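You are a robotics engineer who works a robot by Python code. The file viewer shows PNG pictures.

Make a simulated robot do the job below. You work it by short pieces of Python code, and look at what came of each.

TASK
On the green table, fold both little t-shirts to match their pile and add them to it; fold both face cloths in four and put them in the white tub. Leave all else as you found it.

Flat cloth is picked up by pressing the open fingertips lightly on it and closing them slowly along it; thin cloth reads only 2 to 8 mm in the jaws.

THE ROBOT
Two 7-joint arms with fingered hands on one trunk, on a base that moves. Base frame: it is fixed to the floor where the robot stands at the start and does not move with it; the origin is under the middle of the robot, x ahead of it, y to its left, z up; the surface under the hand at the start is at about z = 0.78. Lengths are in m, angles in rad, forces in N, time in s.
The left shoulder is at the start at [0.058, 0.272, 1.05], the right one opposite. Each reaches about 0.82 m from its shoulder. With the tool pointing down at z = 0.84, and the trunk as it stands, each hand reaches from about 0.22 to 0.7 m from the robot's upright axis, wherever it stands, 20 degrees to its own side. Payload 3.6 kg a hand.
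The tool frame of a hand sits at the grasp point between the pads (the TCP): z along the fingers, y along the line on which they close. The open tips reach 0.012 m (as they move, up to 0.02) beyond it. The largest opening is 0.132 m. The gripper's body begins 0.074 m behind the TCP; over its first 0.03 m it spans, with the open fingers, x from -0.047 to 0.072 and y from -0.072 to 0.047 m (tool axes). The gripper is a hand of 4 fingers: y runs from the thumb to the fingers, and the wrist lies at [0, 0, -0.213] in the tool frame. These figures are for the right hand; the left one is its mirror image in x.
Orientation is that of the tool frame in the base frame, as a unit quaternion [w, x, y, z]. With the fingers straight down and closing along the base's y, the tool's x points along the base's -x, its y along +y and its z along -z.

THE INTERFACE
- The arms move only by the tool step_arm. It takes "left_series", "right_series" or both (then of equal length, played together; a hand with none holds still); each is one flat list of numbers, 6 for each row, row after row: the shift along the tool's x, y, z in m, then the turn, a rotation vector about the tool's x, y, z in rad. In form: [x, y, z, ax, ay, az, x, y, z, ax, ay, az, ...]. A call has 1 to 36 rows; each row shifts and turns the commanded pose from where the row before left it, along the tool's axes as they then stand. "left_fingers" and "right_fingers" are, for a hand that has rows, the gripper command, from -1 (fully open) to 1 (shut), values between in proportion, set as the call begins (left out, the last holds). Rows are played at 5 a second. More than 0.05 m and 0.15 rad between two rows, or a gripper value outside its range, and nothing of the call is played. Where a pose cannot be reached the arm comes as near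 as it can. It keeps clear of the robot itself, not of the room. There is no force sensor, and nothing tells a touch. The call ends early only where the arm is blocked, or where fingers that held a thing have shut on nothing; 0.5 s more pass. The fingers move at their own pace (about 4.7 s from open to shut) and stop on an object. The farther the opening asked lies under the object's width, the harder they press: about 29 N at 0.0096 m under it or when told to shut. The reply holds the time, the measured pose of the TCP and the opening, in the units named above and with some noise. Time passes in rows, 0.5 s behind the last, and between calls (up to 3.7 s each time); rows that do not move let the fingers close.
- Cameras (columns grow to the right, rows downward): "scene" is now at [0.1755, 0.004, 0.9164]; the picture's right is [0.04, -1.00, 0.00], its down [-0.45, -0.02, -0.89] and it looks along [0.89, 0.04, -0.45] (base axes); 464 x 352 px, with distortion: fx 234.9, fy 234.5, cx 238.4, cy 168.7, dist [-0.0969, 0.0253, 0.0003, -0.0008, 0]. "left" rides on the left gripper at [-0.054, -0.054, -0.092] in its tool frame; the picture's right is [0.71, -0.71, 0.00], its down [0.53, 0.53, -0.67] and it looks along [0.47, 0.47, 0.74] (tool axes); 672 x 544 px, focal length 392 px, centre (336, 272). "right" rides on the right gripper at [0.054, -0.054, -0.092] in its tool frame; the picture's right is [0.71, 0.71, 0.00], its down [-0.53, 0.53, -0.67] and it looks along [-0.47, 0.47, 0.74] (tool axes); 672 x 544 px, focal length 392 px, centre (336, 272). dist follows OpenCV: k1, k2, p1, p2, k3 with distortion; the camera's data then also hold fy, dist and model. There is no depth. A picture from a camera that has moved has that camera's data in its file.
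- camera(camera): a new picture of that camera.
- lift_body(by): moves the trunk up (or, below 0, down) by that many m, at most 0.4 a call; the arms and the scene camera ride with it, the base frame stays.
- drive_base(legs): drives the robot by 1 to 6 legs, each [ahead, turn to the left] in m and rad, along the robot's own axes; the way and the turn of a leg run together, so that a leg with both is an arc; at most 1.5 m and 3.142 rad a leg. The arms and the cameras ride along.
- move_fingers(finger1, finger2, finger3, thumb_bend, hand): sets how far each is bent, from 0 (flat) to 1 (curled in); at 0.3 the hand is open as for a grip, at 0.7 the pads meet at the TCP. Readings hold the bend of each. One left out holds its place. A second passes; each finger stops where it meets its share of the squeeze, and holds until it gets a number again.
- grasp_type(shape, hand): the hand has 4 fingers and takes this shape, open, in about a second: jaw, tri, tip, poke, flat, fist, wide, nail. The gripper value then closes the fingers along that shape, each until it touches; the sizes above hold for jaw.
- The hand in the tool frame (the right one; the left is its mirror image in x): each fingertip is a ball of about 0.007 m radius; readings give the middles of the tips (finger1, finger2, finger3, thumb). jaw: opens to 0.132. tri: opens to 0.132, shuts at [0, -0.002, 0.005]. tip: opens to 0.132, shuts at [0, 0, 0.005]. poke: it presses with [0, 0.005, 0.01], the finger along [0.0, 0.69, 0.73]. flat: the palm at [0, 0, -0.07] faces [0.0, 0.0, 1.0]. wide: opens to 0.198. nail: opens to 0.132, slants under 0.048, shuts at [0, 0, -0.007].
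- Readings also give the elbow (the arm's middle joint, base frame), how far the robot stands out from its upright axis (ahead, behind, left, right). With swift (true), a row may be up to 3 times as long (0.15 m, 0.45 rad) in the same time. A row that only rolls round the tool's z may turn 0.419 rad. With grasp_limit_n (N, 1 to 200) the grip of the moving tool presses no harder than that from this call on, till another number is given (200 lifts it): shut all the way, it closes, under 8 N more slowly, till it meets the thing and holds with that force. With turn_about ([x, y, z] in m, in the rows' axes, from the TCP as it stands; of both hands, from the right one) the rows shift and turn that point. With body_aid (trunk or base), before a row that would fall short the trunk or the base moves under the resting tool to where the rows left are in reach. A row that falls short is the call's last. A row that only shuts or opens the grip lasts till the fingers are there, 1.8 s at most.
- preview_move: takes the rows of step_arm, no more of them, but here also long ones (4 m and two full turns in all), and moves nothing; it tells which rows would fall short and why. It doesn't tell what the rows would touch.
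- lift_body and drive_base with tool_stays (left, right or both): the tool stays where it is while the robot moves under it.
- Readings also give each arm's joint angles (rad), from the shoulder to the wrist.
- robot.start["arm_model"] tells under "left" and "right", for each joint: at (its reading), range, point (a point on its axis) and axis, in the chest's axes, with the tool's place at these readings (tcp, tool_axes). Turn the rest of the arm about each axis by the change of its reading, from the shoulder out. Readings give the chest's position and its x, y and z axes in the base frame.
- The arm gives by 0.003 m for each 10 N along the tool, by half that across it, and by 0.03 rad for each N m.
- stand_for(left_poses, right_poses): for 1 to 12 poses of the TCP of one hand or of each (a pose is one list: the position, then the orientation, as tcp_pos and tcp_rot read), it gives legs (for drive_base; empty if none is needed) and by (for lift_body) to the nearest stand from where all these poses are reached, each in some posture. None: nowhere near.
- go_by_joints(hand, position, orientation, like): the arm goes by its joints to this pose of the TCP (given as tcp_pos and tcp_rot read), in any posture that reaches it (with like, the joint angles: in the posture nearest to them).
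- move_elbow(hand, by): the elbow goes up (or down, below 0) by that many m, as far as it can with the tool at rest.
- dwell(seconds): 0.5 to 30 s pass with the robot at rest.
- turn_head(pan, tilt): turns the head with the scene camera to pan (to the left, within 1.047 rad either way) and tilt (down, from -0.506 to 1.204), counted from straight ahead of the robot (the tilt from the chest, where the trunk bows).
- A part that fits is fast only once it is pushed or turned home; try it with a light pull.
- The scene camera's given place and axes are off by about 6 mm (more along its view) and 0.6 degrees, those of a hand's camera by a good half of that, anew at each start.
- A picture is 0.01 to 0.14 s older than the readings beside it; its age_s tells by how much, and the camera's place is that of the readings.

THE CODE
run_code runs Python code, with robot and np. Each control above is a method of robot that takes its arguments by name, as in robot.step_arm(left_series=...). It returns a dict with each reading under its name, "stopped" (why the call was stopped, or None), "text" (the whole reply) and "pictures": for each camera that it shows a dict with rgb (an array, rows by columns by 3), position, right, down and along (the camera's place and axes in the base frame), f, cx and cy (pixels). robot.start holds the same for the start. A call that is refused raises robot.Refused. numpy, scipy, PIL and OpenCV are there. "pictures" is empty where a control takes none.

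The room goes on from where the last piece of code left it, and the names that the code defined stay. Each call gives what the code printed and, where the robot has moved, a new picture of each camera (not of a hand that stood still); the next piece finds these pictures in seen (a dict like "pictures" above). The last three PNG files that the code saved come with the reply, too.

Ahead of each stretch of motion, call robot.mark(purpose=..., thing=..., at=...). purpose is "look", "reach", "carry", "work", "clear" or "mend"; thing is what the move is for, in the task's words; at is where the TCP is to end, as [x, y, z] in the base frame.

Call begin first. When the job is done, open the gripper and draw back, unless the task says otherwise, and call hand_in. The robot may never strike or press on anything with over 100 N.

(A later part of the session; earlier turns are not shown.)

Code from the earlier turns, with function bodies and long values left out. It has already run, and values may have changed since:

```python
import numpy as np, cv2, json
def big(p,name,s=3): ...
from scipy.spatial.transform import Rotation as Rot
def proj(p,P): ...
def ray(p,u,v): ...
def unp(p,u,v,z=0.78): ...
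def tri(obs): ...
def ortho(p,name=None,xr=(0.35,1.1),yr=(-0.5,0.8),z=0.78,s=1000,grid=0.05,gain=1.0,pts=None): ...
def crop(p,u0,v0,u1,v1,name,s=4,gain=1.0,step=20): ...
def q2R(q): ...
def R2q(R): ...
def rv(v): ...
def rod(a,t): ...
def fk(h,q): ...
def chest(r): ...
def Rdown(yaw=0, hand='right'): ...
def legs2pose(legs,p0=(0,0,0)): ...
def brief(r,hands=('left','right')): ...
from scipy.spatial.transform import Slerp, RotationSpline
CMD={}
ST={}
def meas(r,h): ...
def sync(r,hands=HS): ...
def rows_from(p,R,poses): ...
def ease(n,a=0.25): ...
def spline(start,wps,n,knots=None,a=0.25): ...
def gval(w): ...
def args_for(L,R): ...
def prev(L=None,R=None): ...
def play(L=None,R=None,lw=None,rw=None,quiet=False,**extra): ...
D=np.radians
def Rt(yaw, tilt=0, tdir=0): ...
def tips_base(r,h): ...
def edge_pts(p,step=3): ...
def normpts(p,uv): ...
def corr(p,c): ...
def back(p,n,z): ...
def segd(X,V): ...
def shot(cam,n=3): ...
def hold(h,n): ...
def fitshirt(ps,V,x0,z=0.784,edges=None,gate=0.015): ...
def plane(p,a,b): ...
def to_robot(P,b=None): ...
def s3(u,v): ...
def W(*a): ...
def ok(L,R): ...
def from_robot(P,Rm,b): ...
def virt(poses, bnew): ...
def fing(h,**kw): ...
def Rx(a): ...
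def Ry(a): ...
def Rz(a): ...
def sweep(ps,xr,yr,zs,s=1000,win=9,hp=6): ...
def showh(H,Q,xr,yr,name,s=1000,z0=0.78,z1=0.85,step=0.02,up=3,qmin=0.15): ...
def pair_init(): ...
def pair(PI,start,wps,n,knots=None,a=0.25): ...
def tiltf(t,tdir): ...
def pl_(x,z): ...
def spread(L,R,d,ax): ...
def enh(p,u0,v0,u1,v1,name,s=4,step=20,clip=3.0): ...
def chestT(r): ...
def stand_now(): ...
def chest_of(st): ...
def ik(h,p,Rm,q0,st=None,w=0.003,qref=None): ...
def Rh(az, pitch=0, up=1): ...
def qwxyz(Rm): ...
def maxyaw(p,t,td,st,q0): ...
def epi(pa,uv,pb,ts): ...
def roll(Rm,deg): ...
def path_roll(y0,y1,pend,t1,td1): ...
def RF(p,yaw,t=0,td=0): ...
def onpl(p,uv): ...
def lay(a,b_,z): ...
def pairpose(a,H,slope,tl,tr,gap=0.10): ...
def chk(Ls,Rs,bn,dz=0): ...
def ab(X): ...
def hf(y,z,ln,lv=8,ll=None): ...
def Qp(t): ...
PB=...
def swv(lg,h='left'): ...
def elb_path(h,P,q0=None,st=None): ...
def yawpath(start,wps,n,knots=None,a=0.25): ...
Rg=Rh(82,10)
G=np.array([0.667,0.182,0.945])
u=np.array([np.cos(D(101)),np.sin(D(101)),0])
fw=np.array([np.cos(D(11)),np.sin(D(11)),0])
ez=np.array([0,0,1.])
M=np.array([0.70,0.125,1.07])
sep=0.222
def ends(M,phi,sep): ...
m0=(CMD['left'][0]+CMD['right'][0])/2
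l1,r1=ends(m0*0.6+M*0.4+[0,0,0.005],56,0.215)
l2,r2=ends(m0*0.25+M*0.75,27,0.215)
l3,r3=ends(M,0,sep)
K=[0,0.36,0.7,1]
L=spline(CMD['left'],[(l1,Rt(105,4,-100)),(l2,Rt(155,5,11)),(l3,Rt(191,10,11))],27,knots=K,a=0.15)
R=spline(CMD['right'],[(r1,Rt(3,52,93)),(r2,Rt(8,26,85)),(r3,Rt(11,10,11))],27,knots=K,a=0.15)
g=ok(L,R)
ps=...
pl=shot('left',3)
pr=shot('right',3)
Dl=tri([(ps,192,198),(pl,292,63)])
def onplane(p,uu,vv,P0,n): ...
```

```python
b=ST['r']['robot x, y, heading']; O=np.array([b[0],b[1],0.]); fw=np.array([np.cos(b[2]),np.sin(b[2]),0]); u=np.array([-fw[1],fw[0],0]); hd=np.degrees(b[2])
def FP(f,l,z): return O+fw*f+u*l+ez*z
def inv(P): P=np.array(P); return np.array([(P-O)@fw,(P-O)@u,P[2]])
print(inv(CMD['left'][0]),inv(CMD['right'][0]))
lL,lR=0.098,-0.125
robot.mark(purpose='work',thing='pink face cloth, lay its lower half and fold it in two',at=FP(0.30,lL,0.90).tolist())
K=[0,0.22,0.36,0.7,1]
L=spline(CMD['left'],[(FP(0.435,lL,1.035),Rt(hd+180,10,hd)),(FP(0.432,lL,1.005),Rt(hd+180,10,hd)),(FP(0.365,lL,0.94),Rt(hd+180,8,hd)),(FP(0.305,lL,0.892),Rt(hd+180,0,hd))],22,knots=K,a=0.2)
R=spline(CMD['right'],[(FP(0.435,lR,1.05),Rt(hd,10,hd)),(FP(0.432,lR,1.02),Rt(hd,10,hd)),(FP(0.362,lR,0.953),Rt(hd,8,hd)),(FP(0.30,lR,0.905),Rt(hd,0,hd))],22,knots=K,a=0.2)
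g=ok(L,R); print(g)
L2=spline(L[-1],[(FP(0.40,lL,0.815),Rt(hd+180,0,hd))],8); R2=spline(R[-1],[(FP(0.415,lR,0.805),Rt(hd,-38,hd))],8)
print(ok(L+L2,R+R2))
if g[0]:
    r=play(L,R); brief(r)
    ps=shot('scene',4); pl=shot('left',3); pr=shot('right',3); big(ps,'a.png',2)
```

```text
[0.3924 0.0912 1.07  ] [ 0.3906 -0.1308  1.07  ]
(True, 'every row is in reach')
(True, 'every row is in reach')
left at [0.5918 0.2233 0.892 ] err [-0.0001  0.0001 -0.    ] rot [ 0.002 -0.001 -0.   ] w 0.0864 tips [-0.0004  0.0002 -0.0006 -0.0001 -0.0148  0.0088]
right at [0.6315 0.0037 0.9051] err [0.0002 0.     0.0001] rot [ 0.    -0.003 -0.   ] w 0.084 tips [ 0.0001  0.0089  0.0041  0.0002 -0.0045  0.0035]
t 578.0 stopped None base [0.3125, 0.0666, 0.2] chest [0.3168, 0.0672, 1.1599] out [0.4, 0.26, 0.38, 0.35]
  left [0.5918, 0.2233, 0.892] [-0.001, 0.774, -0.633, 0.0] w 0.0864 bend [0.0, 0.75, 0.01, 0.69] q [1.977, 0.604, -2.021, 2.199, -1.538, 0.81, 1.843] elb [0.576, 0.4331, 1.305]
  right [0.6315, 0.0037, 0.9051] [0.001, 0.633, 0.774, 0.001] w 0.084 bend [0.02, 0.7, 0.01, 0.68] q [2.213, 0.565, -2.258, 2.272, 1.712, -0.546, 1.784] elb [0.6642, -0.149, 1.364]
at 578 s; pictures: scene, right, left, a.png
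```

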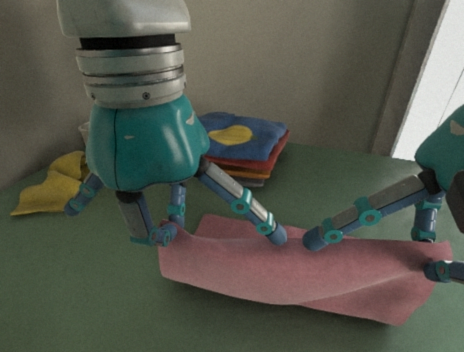

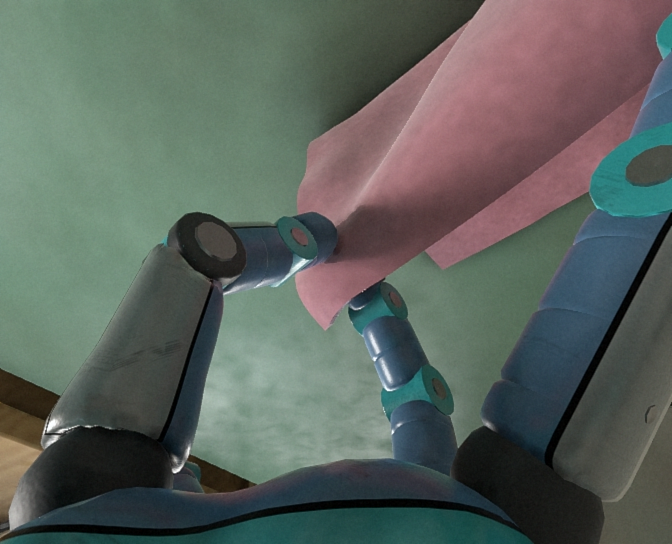

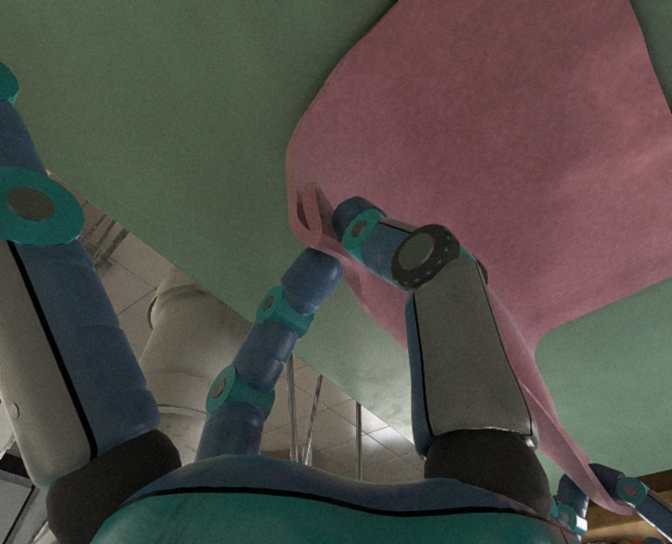

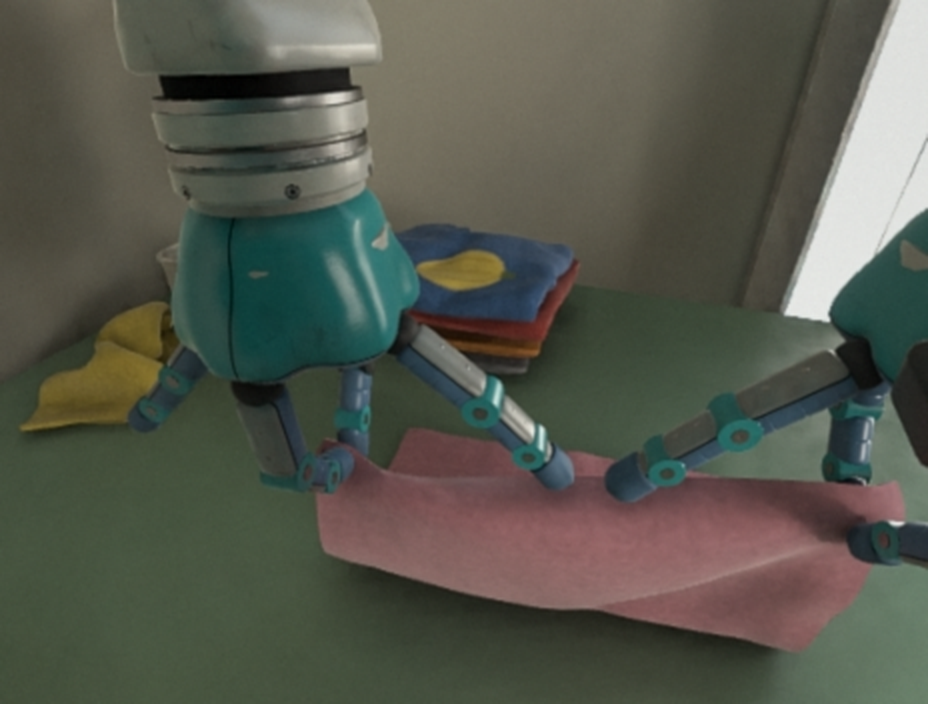

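```python
cL=unp(ps,204.5,215,0.786); cR=unp(pr,444,268,0.786)
print('L',inv(cL),'R',inv(cR),np.linalg.norm(cL-cR))
for uv in [(240,221),(295,226)]: print(inv(unp(ps,*uv,0.786)))
for uv in [(630,0),(670,110),(670,282),(538,337),(395,0),(340,55)]: print('pl',uv,inv(unp(pl,*uv,0.786)))
for uv in [(500,240),(585,195),(426,250)]: print('pr',uv,inv(unp(pr,*uv,0.786)))
```

```text
L [0.4439 0.1069 0.786 ] R [ 0.4329 -0.143   0.786 ] 0.2501944210594723
[0.4397 0.047  0.786 ]
[ 0.4419 -0.0408  0.786 ]
pl (630, 0) [0.4372 0.0494 0.786 ]
pl (670, 110) [ 0.4352 -0.0128  0.786 ]
pl (670, 282) [ 0.3993 -0.1425  0.786 ]
pl (538, 337) [ 0.3062 -0.1348  0.786 ]
pl (395, 0) [0.3667 0.1195 0.786 ]
pl (340, 55) [0.3355 0.1211 0.786 ]
pr (500, 240) [ 0.4387 -0.1025  0.786 ]
pr (585, 195) [ 0.4447 -0.0486  0.786 ]
pr (426, 250) [ 0.4106 -0.1423  0.786 ]
at 578 s; pictures: none, as the robot has not moved
```

```python
robot.mark(purpose='work',thing='pink face cloth, first fold',at=FP(0.39,0.096,0.816).tolist())
K=[0,0.5,1]
L=spline(CMD['left'],[(FP(0.355,0.097,0.868),Rt(hd+180,0,hd)),(FP(0.39,0.097,0.819),Rt(hd+180,4,hd))],13,knots=K,a=0.3)
R=spline(CMD['right'],[(FP(0.362,-0.126,0.868),Rt(hd,-18,hd)),(FP(0.409,-0.127,0.812),Rt(hd,-36,hd))],13,knots=K,a=0.3)
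g=ok(L,R); print(g)
if g[0]:
    r=play(L,R); brief(r)
    ps=shot('scene',4); pl=shot('left',3); pr=shot('right',3); big(ps,'a.png',2)
    enh(pl,200,80,500,340,'b.png',s=3); enh(pr,160,120,460,380,'c.png',s=3)
```

```text
(True, 'every row is in reach')
left at [0.6755 0.2398 0.818 ] err [ 0.0001  0.0007 -0.001 ] rot [ 0.003  0.    -0.001] w 0.0864 tips [-0.0004  0.0002 -0.0006 -0.0001 -0.0148  0.0088]
right at [0.7381 0.0239 0.812 ] err [-0.0004  0.0005  0.    ] rot [ 0.004 -0.001 -0.003] w 0.0843 tips [-0.0004  0.0082  0.0033 -0.0002 -0.0053  0.0029]
t 581.0 stopped None base [0.3125, 0.0666, 0.2] chest [0.3174, 0.0676, 1.1587] out [0.59, 0.26, 0.36, 0.37]
  left [0.6755, 0.2398, 0.818] [-0.028, 0.773, -0.633, 0.021] w 0.0864 bend [0.0, 0.75, 0.01, 0.69] q [1.805, 0.506, -2.101, 1.868, -1.613, 0.757, 1.674] elb [0.5979, 0.4259, 1.2419]
  right [0.7381, 0.0239, 0.812] [-0.197, 0.603, 0.736, -0.237] w 0.0843 bend [0.02, 0.7, 0.01, 0.68] q [1.534, 0.403, -1.986, 1.077, 2.405, -1.393, 0.663] elb [0.7191, -0.147, 1.1491]
at 581 s; pictures: scene, right, left, a.png, b.png, c.png
```

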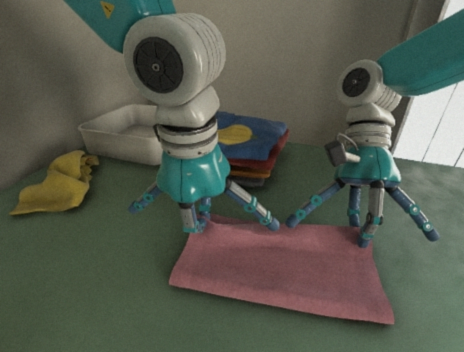

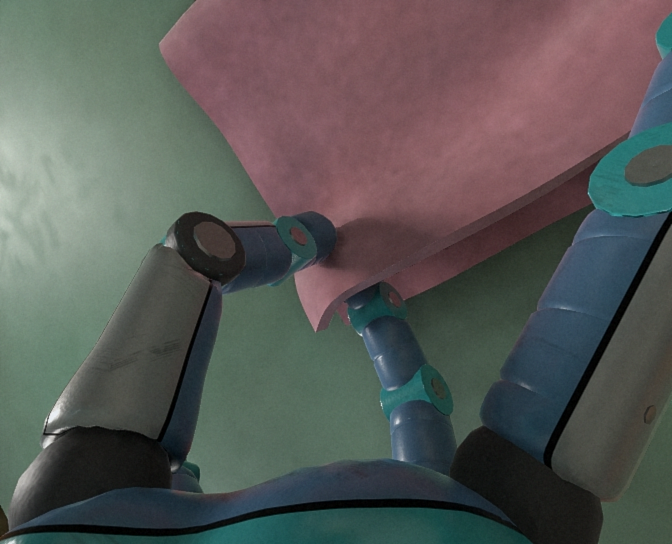

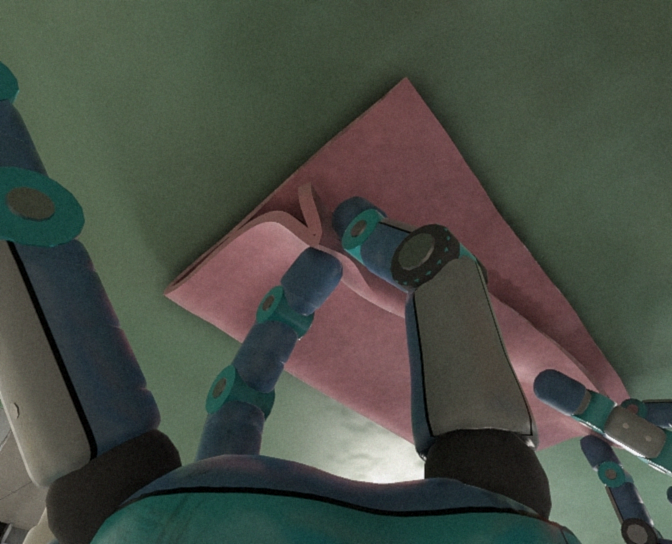

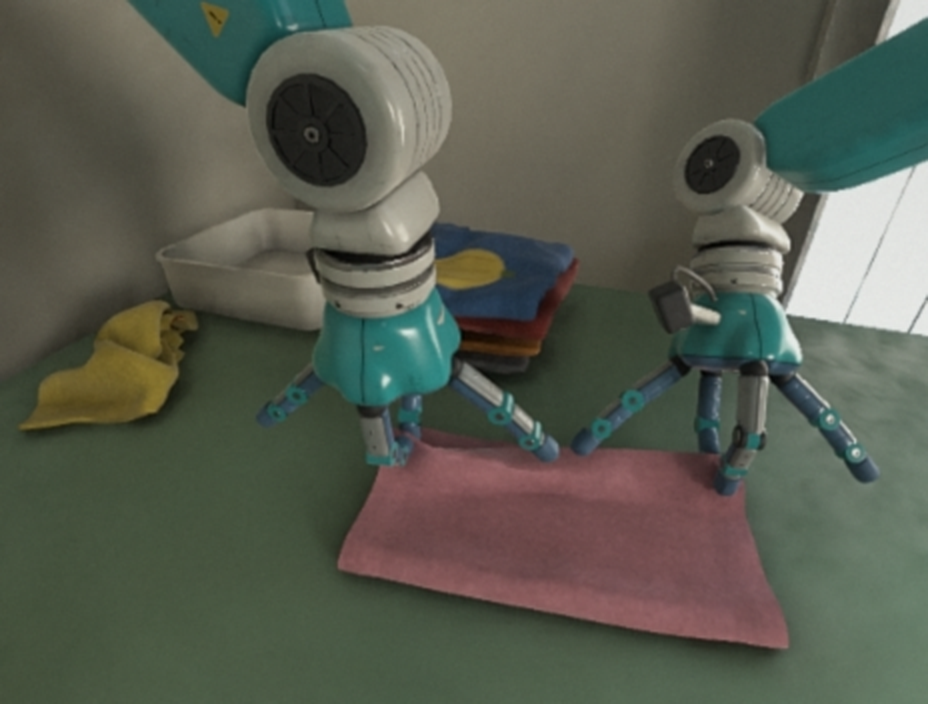

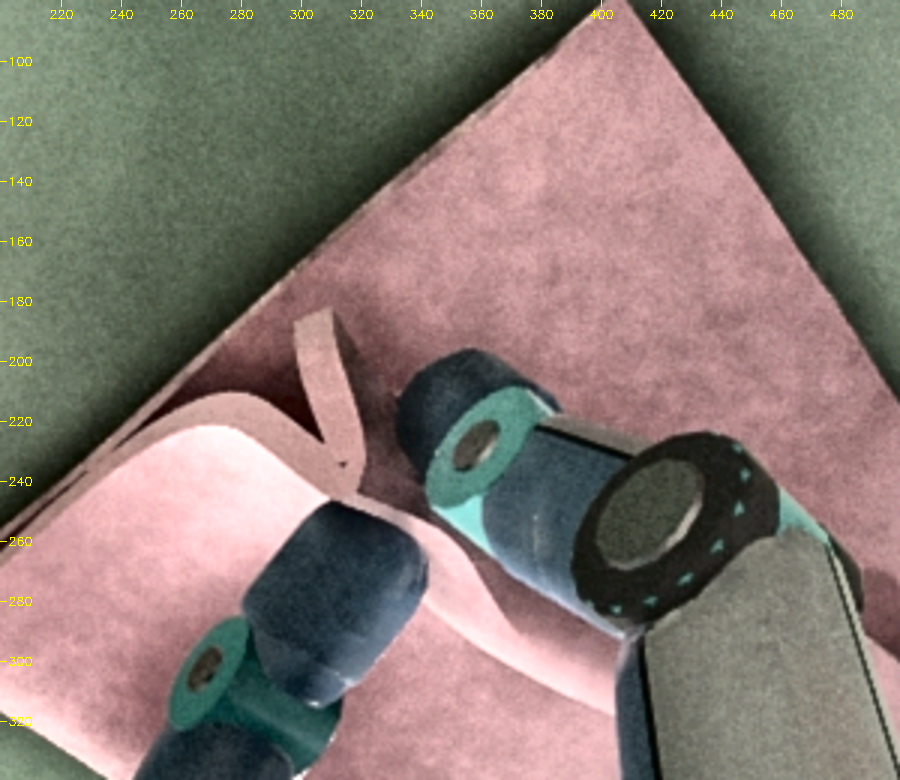

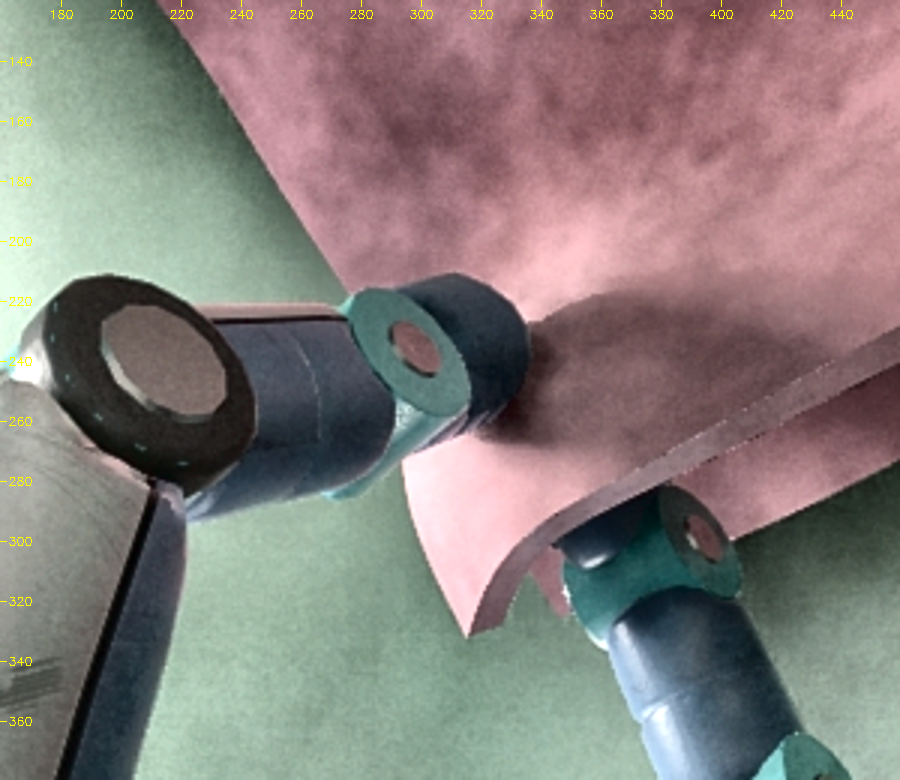

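```python
print('lower L',inv(unp(pl,406,77,0.785)),'fold L',inv(unp(pl,165,293,0.787)),inv(unp(ps,169,284,0.787)))
print('lower R',inv(unp(pr,348,325,0.785)),'fold R',inv(unp(pr,160,47,0.787)),inv(unp(ps,394,324,0.787)))
# side edge of the upper layer at the left, in the plane l=0.110
for l in (0.108,0.112):
    pts=[inv(onplane(pl,a,b,FP(0,l,0),u)) for a,b in [(168,292),(225,240),(255,222),(275,216),(292,225),(314,243),(314,228),(305,186)]]
    print(np.array(pts).round(3).tolist(), np.sum(np.linalg.norm(np.diff(np.array(pts),axis=0),axis=1)))
for l in (-0.140,-0.143):
    pts=[inv(onplane(pr,a,b,FP(0,l,0),u)) for a,b in [(161,48),(215,125),(273,215),(294,275),(316,331)]]
    print(np.array(pts).round(3).tolist(), np.sum(np.linalg.norm(np.diff(np.array(pts),axis=0),axis=1)))
```

```text
lower L [0.4439 0.1126 0.785 ] fold L [0.3164 0.1209 0.787 ] [0.3154 0.1171 0.787 ]
lower R [ 0.4307 -0.1478  0.785 ] fold R [ 0.3001 -0.144   0.787 ] [ 0.3038 -0.143   0.787 ]
[[0.269, 0.108, 0.738], [0.331, 0.108, 0.748], [0.358, 0.108, 0.764], [0.374, 0.108, 0.778], [0.386, 0.108, 0.798], [0.397, 0.108, 0.822], [0.397, 0.108, 0.814], [0.392, 0.108, 0.777]] 0.2092751682267474
[[0.285, 0.112, 0.754], [0.341, 0.112, 0.763], [0.366, 0.112, 0.777], [0.38, 0.112, 0.79], [0.391, 0.112, 0.809], [0.401, 0.112, 0.83], [0.401, 0.112, 0.823], [0.397, 0.112, 0.79]] 0.1904495286511257
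[[0.307, -0.14, 0.794], [0.343, -0.14, 0.794], [0.383, -0.14, 0.797], [0.406, -0.14, 0.808], [0.424, -0.14, 0.816]] 0.12159240564731015
[[0.302, -0.143, 0.789], [0.34, -0.143, 0.789], [0.382, -0.143, 0.792], [0.405, -0.143, 0.803], [0.425, -0.143, 0.811]] 0.12694120688652177
at 581 s; pictures: none, as the robot has not moved
```

```python
robot.mark(purpose='clear',thing='pink face cloth, first fold',at=FP(0.42,0.13,0.89).tolist())
K=[0,0.2,0.55,1]
L=spline(CMD['left'],[(FP(0.393,0.098,0.821),Rt(hd+180,4,hd)),(FP(0.43,0.10,0.822),Rt(hd+180,2,hd)),(FP(0.43,0.125,0.885),Rt(hd+195,0,hd))],14,knots=K,a=0.4)
R=spline(CMD['right'],[(FP(0.411,-0.127,0.8125),Rt(hd,-36,hd)),(FP(0.438,-0.13,0.822),Rt(hd,-28,hd)),(FP(0.44,-0.16,0.89),Rt(hd+10,-8,hd))],14,knots=K,a=0.4)
L=[CMD['left']]*3+L; R=[CMD['right']]*3+R
g=ok(L,R); print(g)
if g[0]:
    r=play(L,R,lw=0.036,rw=0.03); brief(r)
    ps=shot('scene',4); pl=shot('left',3); pr=shot('right',3); big(ps,'a.png',2)
    ortho(ps,'b.png',xr=(0.52,0.84),yr=(-0.06,0.32),z=0.789,s=2400,gain=1.5,grid=0.02)
```

```text
(True, 'every row is in reach')
left at [0.7091 0.2746 0.8846] err [ 0.0001  0.0001 -0.0004] rot [-0.003 -0.001 -0.004] w 0.0371 tips [ 0.0003  0.025   0.005  -0.0003 -0.0251  0.0054]
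right at [ 0.7758 -0.0036  0.8901] err [ 0.0004 -0.0008  0.0001] rot [ 0.002  0.007 -0.001] w 0.0316 tips [ 0.0006  0.0221  0.0049 -0.0005 -0.0223  0.0054]
t 585.6 stopped None base [0.3125, 0.0666, 0.2] chest [0.3174, 0.0674, 1.1594] out [0.52, 0.26, 0.41, 0.42]
  left [0.7091, 0.2746, 0.8846] [0.001, 0.849, -0.528, 0.001] w 0.0371 bend [0.04, 0.59, 0.06, 0.59] q [1.854, 0.675, -2.011, 1.787, -1.306, 0.899, 1.545] elb [0.576, 0.4661, 1.272]
  right [0.7758, -0.0036, 0.8901] [-0.052, 0.562, 0.824, -0.051] w 0.0316 bend [0.06, 0.61, 0.06, 0.6] q [1.852, 0.712, -2.068, 1.656, 2.1, -0.976, 0.805] elb [0.7099, -0.212, 1.2731]
at 586 s; pictures: scene, right, left, a.png, b.png
```

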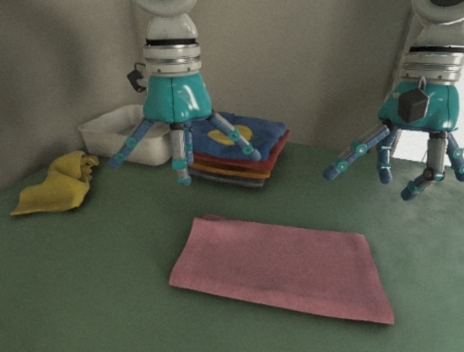

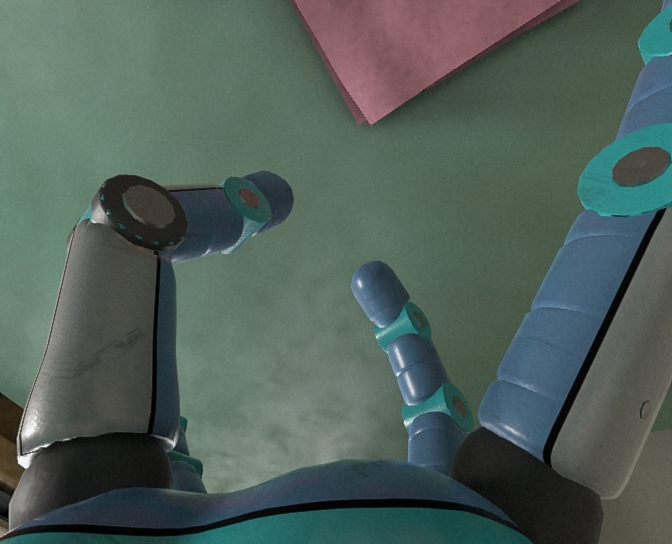

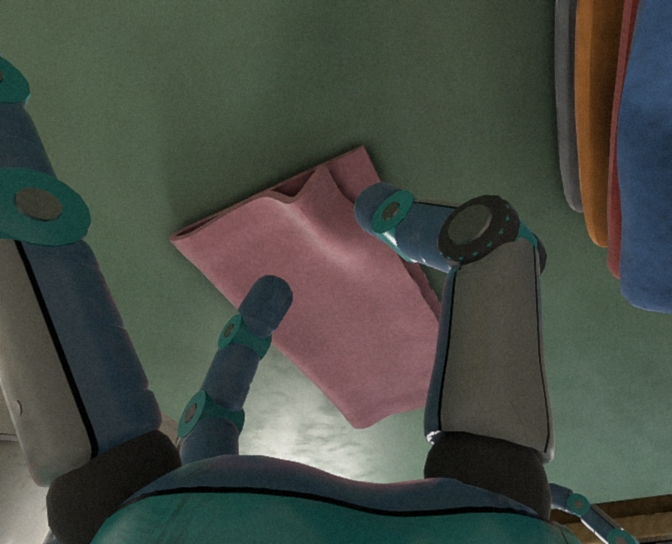

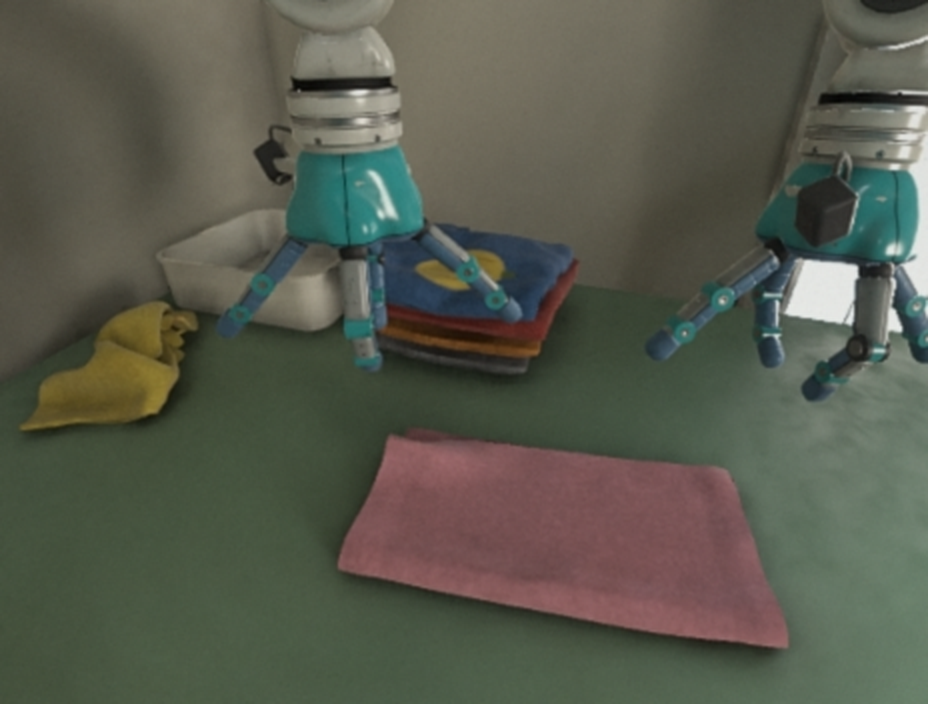

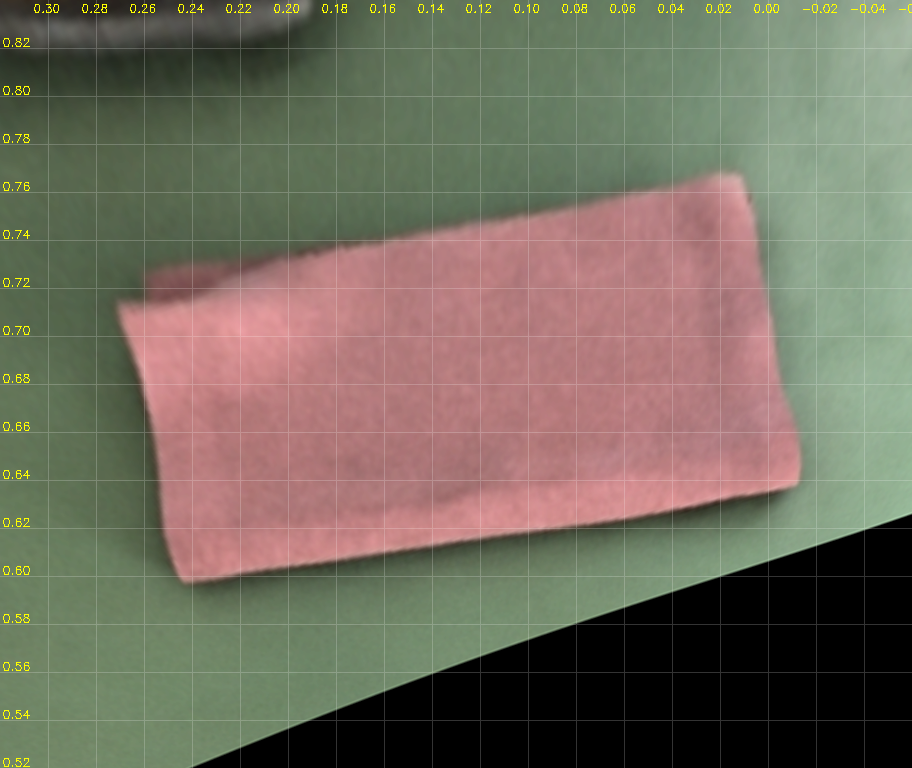

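```python
enh(ps,60,85,200,180,'a.png',s=8,step=10)
print(ST['r']['trunk travel left (down, up)'])
# thumb / finger knuckle in the tool frame
def knuck(p,h,uu,vv,x0):
    P,Rm=CMD[h]; return (Rm.T@(onplane(p,uu,vv,P+Rm[:,0]*x0,Rm[:,0])-P)).round(3)
print('thumb mid joint',knuck(pl,'left',473,222,-0.009),'distal',knuck(pl,'left',392,209,-0.008),'f2 distal',knuck(pl,'left',232,329,-0.008),'f2 mid',knuck(pl,'left',192,412,-0.009))
def reach1(h,P,Rm,bn=None,dz=0):
    poses=[(np.array(P,float),Rm)]
    if bn is not None: poses=virt(poses,bn)
    poses=[(p+[0,0,dz],Q) for p,Q in poses]
    sp=spline(CMD[h],[((CMD[h][0]+poses[0][0])/2+[0,0,0.1],Slerp([0,1],Rot.from_matrix([CMD[h][1],poses[0][1]]))(0.5).as_matrix()),poses[0]],8)
    return ok(sp,None)[0] if h=='left' else ok(None,sp)[0]
for bn in [None,(0.31,0.075,0.1),(0.31,0.08,0.0)]:
  for dz in (0,0.06):
    print(bn,dz,[[int(reach1('left',P,tiltf(tx,4)@tiltf(ty,94)@Rt(274),bn,dz)) for tx in (0,10,20,30)] for P,ty in [((0.92,0.605,0.92),20),((0.92,0.50,0.805),15)]])
```

```text
[-0.436, 0.239]
thumb mid joint [-0.009 -0.051 -0.034] distal [-0.008 -0.034 -0.011] f2 distal [-0.008  0.036 -0.008] f2 mid [-0.009  0.046 -0.035]
None 0 [[0, 0, 1, 1], [0, 0, 1, 1]]
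None 0.06 [[0, 0, 1, 1], [0, 1, 1, 1]]
(0.31, 0.075, 0.1) 0 [[0, 1, 1, 1], [0, 1, 1, 1]]
(0.31, 0.075, 0.1) 0.06 [[0, 1, 1, 1], [0, 1, 1, 1]]
(0.31, 0.08, 0.0) 0 [[1, 1, 1, 1], [1, 1, 1, 1]]
(0.31, 0.08, 0.0) 0.06 [[1, 1, 1, 1], [1, 1, 1, 1]]
at 586 s; pictures: scene, a.png
```

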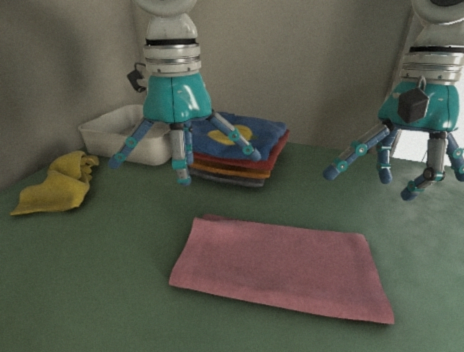

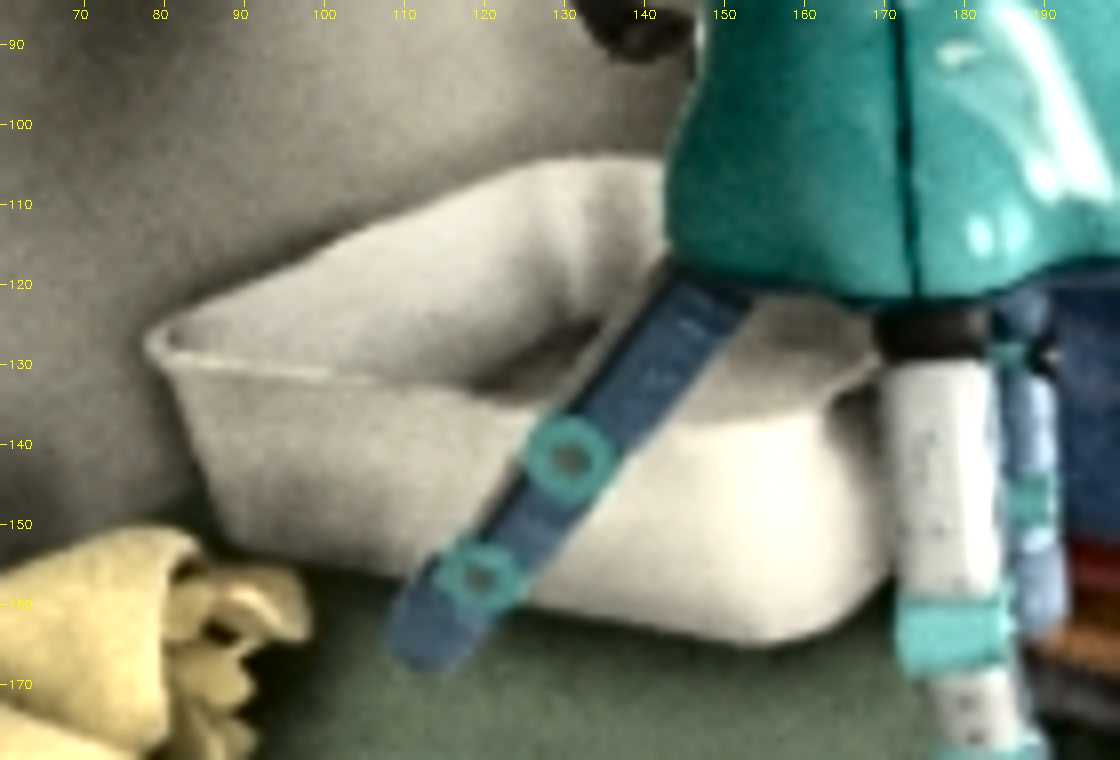

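```python
print('arch',tri([(pl,292,203),(ps,194,218)]), inv(tri([(pl,292,203),(ps,194,218)])[0]), 'tip',inv(unp(pl,326,167,0.789)))
print('right edge',[inv(unp(pr,a,b,0.787)).round(3) for a,b in [(360,124),(371,124),(293,0)]],[inv(unp(ps,a,b,0.788)).round(3) for a,b in [(394,322),(380,280),(365,235)]])
robot.mark(purpose='work',thing='pink face cloth, brush the corner flat',at=FP(0.45,0.08,0.803).tolist())
QL=Rt(hd+262)
K=[0,0.42,0.56,0.78,1]
L=spline(CMD['left'],[(FP(0.372,0.085,0.84),Rt(hd+255)),(FP(0.378,0.08,0.8035),QL),(FP(0.447,0.078,0.8025),QL),(FP(0.45,0.13,0.86),Rt(hd+268))],26,knots=K,a=0.12)
R=spline(CMD['right'],[(FP(0.39,-0.15,0.875),Rt(hd+60)),(FP(0.367,-0.135,0.845),Rt(hd+90))],20); R+=[R[-1]]*6
g=ok(L,R); print(g)
if g[0]:
    r=play(L,R,rw=0.038); brief(r)
    ps=shot('scene',4); pl=shot('left',3); pr=shot('right',3); big(ps,'a.png',2)
    ortho(pr,'b.png',xr=(0.58,0.82),yr=(-0.06,0.2),z=0.787,s=3200,gain=1.3,grid=0.02)
```

```text
arch (array([0.6876, 0.2585, 0.8122]), [array([5.2, 3. ]), array([-1.9,  0.8])]) [0.4059 0.1135 0.8122] tip [0.4225 0.1145 0.789 ]
right edge [array([ 0.433, -0.146,  0.787]), array([ 0.436, -0.142,  0.787]), array([ 0.375, -0.142,  0.787])] [array([ 0.306, -0.144,  0.788]), array([ 0.358, -0.145,  0.788]), array([ 0.435, -0.148,  0.788])]
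(True, 'every row is in reach')
left at [0.7279 0.2831 0.859 ] err [ 0.0003 -0.0003 -0.001 ] rot [ 0.     0.    -0.005] w 0.0371 tips [ 0.0003  0.025   0.005  -0.0003 -0.0251  0.0054]
right at [0.6991 0.0062 0.8452] err [ 0.0002 -0.001   0.0002] rot [-0.002  0.002 -0.004] w 0.0388 tips [-0.0002  0.0253  0.0043 -0.0001 -0.026   0.0044]
t 591.1 stopped None base [0.3125, 0.0666, 0.2] chest [0.3174, 0.0675, 1.1598] out [0.56, 0.26, 0.38, 0.41]
  left [0.7279, 0.2831, 0.859] [0.0, 0.997, 0.08, 0.0] w 0.0371 bend [0.04, 0.59, 0.06, 0.59] q [1.866, 0.593, -2.133, 1.677, -1.208, 0.796, 2.716] elb [0.5862, 0.445, 1.2683]
  right [0.6991, 0.0062, 0.8452] [-0.001, -0.098, 0.995, -0.001] w 0.0388 bend [0.06, 0.59, 0.06, 0.58] q [1.834, 0.661, -2.096, 2.004, 1.599, -0.782, 0.017] elb [0.713, -0.1981, 1.2639]
at 591 s; pictures: scene, right, left, a.png, b.png
```

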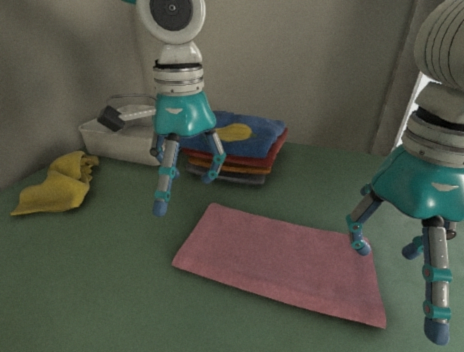

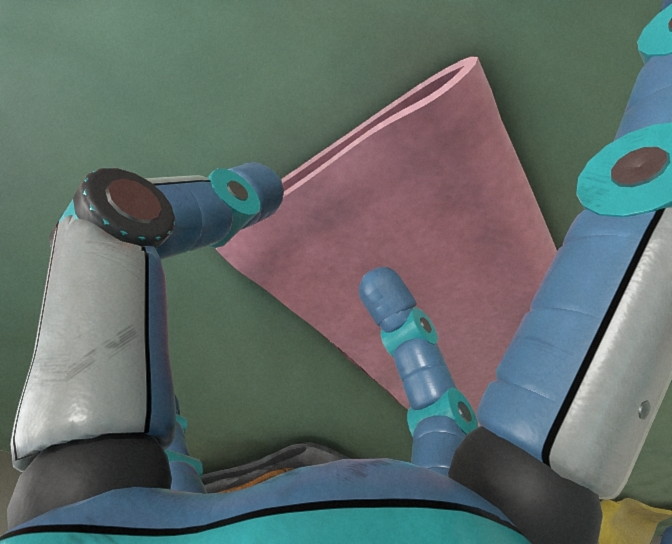

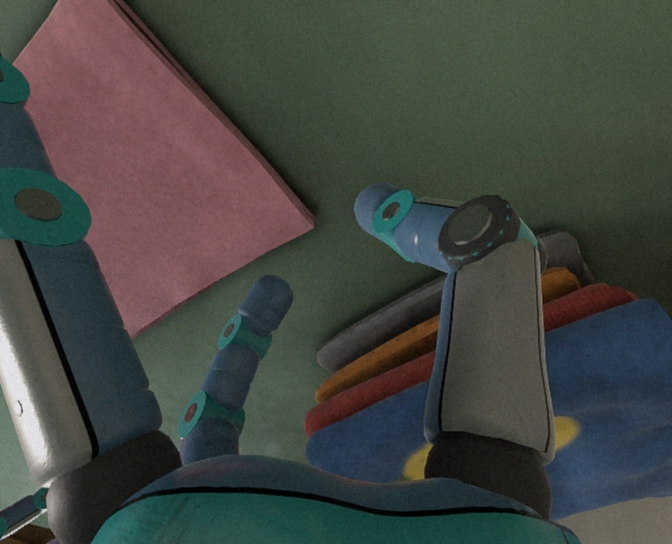

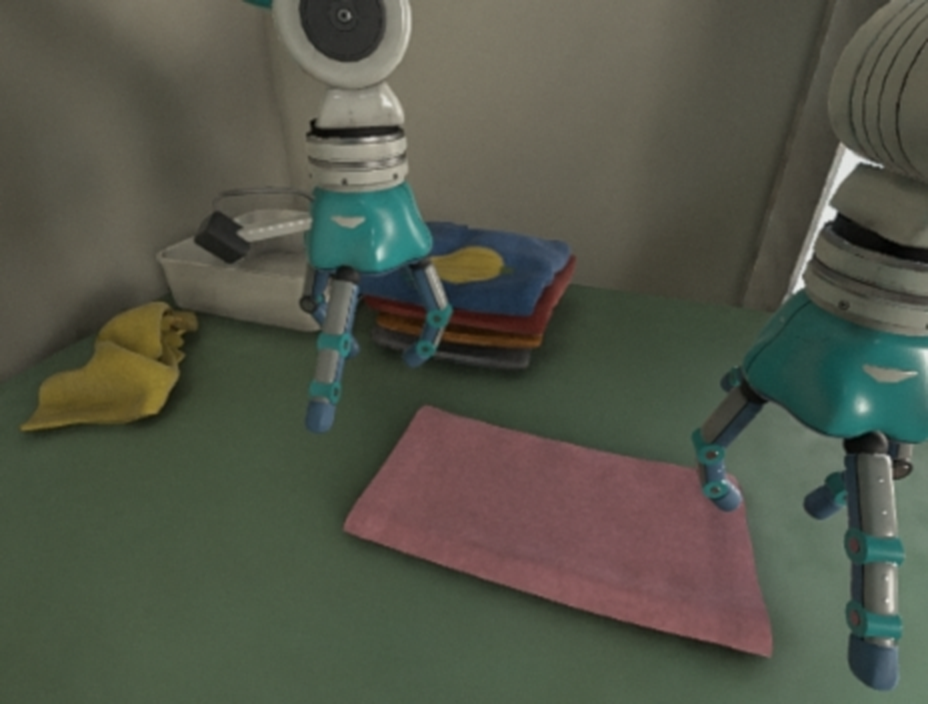

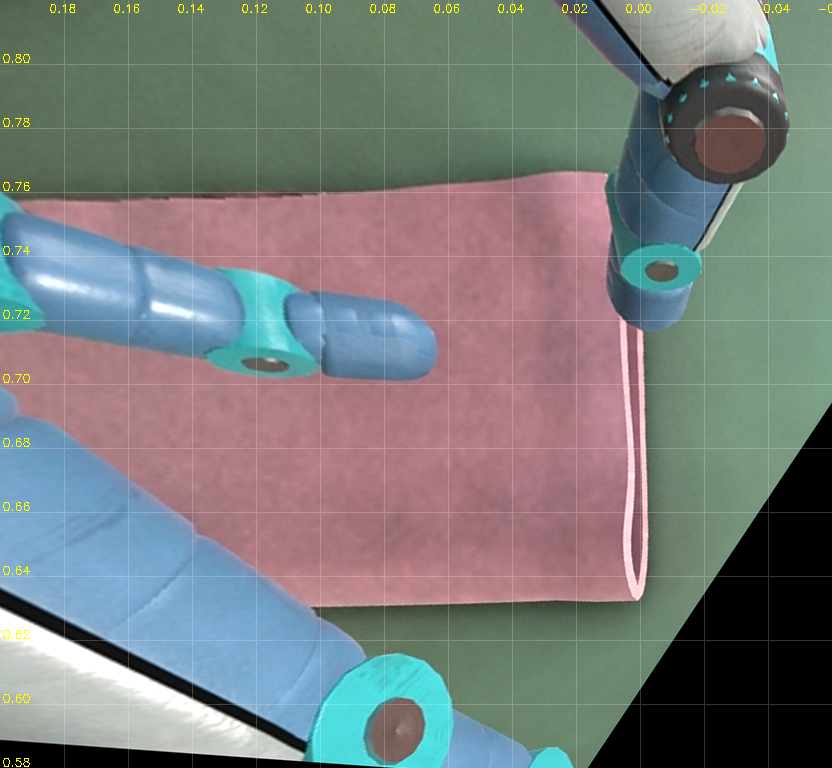

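```python
crop(ps,170,95,310,200,'a.png',s=8,gain=1.9,step=10)
ortho(pl,'b.png',xr=(0.66,1.06),yr=(0.10,0.44),z=0.80,s=2400,gain=2.0,grid=0.02)
print('grey near-right',tri([(ps,264,184),(pl,318,358)]))
print('orange near-right',tri([(ps,269,173),(pl,315,396)]))
print('old', [unp(PB['scene'],a,b_,0.786).round(3) for a,b_ in [(238,142),(200,140),(160,134)]])
print('new', [unp(ps,a,b_,0.786).round(3) for a,b_ in [(263,184),(230,182),(189,173)]])
print('new pl', [unp(pl,a,b_,0.786).round(3) for a,b_ in [(320,352),(380,308),(440,277),(545,235),(575,233)]])
```

```text
grey near-right (array([0.8446, 0.1895, 0.7865]), [array([-0.2,  0.4]), array([0.3, 1.2])])
orange near-right (array([0.8512, 0.1829, 0.8105]), [array([-0. ,  0.2]), array([0.1, 0.5])])
old [array([0.837, 0.192, 0.786]), array([0.824, 0.265, 0.786]), array([0.824, 0.351, 0.786])]
new [array([0.846, 0.192, 0.786]), array([0.829, 0.255, 0.786]), array([0.829, 0.348, 0.786])]
new pl [array([0.839, 0.195, 0.786]), array([0.825, 0.253, 0.786]), array([0.823, 0.295, 0.786]), array([0.828, 0.353, 0.786]), array([0.836, 0.366, 0.786])]
at 591 s; pictures: a.png, b.png
```

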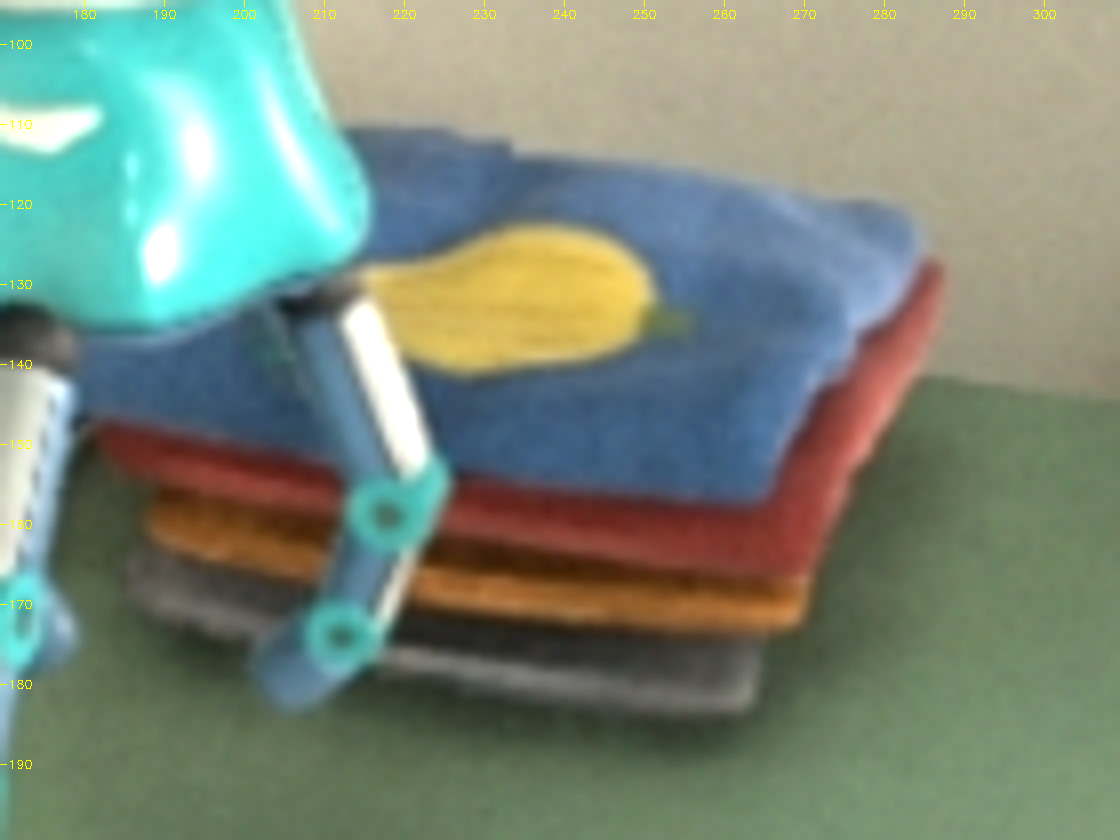

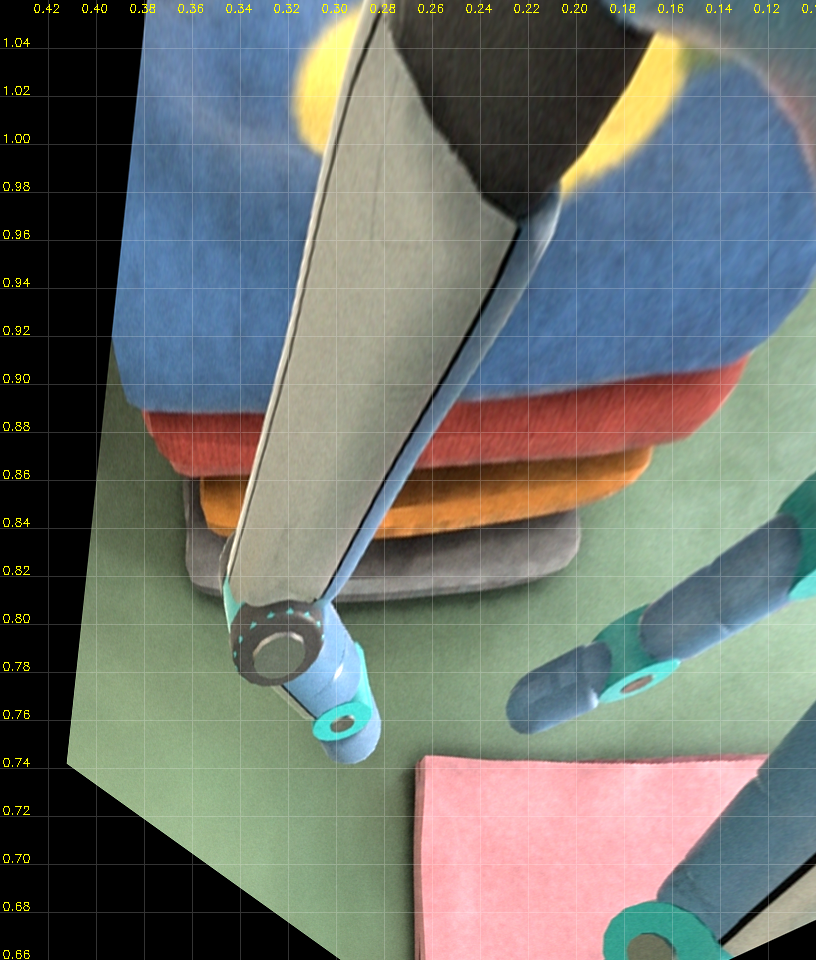

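```python
nl=unp(ps,172,264,0.788); fl=unp(pl,314,226,0.788); fl2=unp(ps,212,203,0.788); nr=unp(pr,474,58,0.788); nr2=unp(ps,386,328,0.788); fr=unp(pr,217,249,0.788)
print('near L',nl,'far L',fl,fl2,'near R',nr,nr2,'far R',fr)
print('left edge',[unp(pl,a,b_,0.786).round(3) for a,b_ in [(316,222),(220,110),(122,0)]])
print('right edge',[unp(pr,a,b_,0.785).round(3) for a,b_ in [(283,182),(380,112),(465,59)]])
```

```text
near L [0.6244 0.2564 0.788 ] far L [0.7512 0.2581 0.788 ] [0.7561 0.2598 0.788 ] near R [0.6337 0.0002 0.788 ] [ 0.6314 -0.004   0.788 ] far R [0.7646 0.0107 0.788 ]
left edge [array([0.751, 0.26 , 0.786]), array([0.683, 0.261, 0.786]), array([0.636, 0.261, 0.786])]
right edge [array([0.718, 0.002, 0.785]), array([ 0.669, -0.001,  0.785]), array([ 0.636, -0.   ,  0.785])]
at 591 s; pictures: none, as the robot has not moved
```

```python
gR=np.array([0.698,0.0235,0.7925]); QR=Rt(92.5,3,92.5)
robot.mark(purpose='reach',thing='pink face cloth, short edge',at=gR.tolist())
L=spline(CMD['left'],[((0.70,0.32,0.885),Rt(275)),((0.675,0.385,0.90),Rt(272.5))],11)
R=spline(CMD['right'],[(gR+[0,-0.002,0.025],QR),(gR,QR)],11,a=0.3)
g=ok(L,R); print(g,elb_path('left',L)[-1][0])
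if g[0]:
    r=play(L,R); print(tips_base(r,'right'),r['left_elbow'])
    pr=shot('right',3); enh(pr,160,60,520,380,'a.png',s=3)
```

```text
(True, 'every row is in reach') [0.5167 0.5289 1.3078]
left at [0.6748 0.3851 0.8994] err [-0.0002  0.0001 -0.0006] rot [-0.002  0.002 -0.006] w 0.0371 tips [ 0.0003  0.025   0.005  -0.0003 -0.0251  0.0054]
right at [0.6981 0.0243 0.7974] err [0.0001 0.0008 0.0049] rot [0.008 0.001 0.002] w 0.0394 tips [ 0.0006  0.0244  0.0035 -0.0001 -0.0255  0.0041]
[[ 0.6031  0.0187  0.8066]
 [ 0.6964  0.0488  0.7954]
 [ 0.7941  0.0278  0.8068]
 [ 0.6994 -0.0009  0.7918]] [0.518, 0.5331, 1.3073]
at 594 s; pictures: scene, right, left, a.png
```

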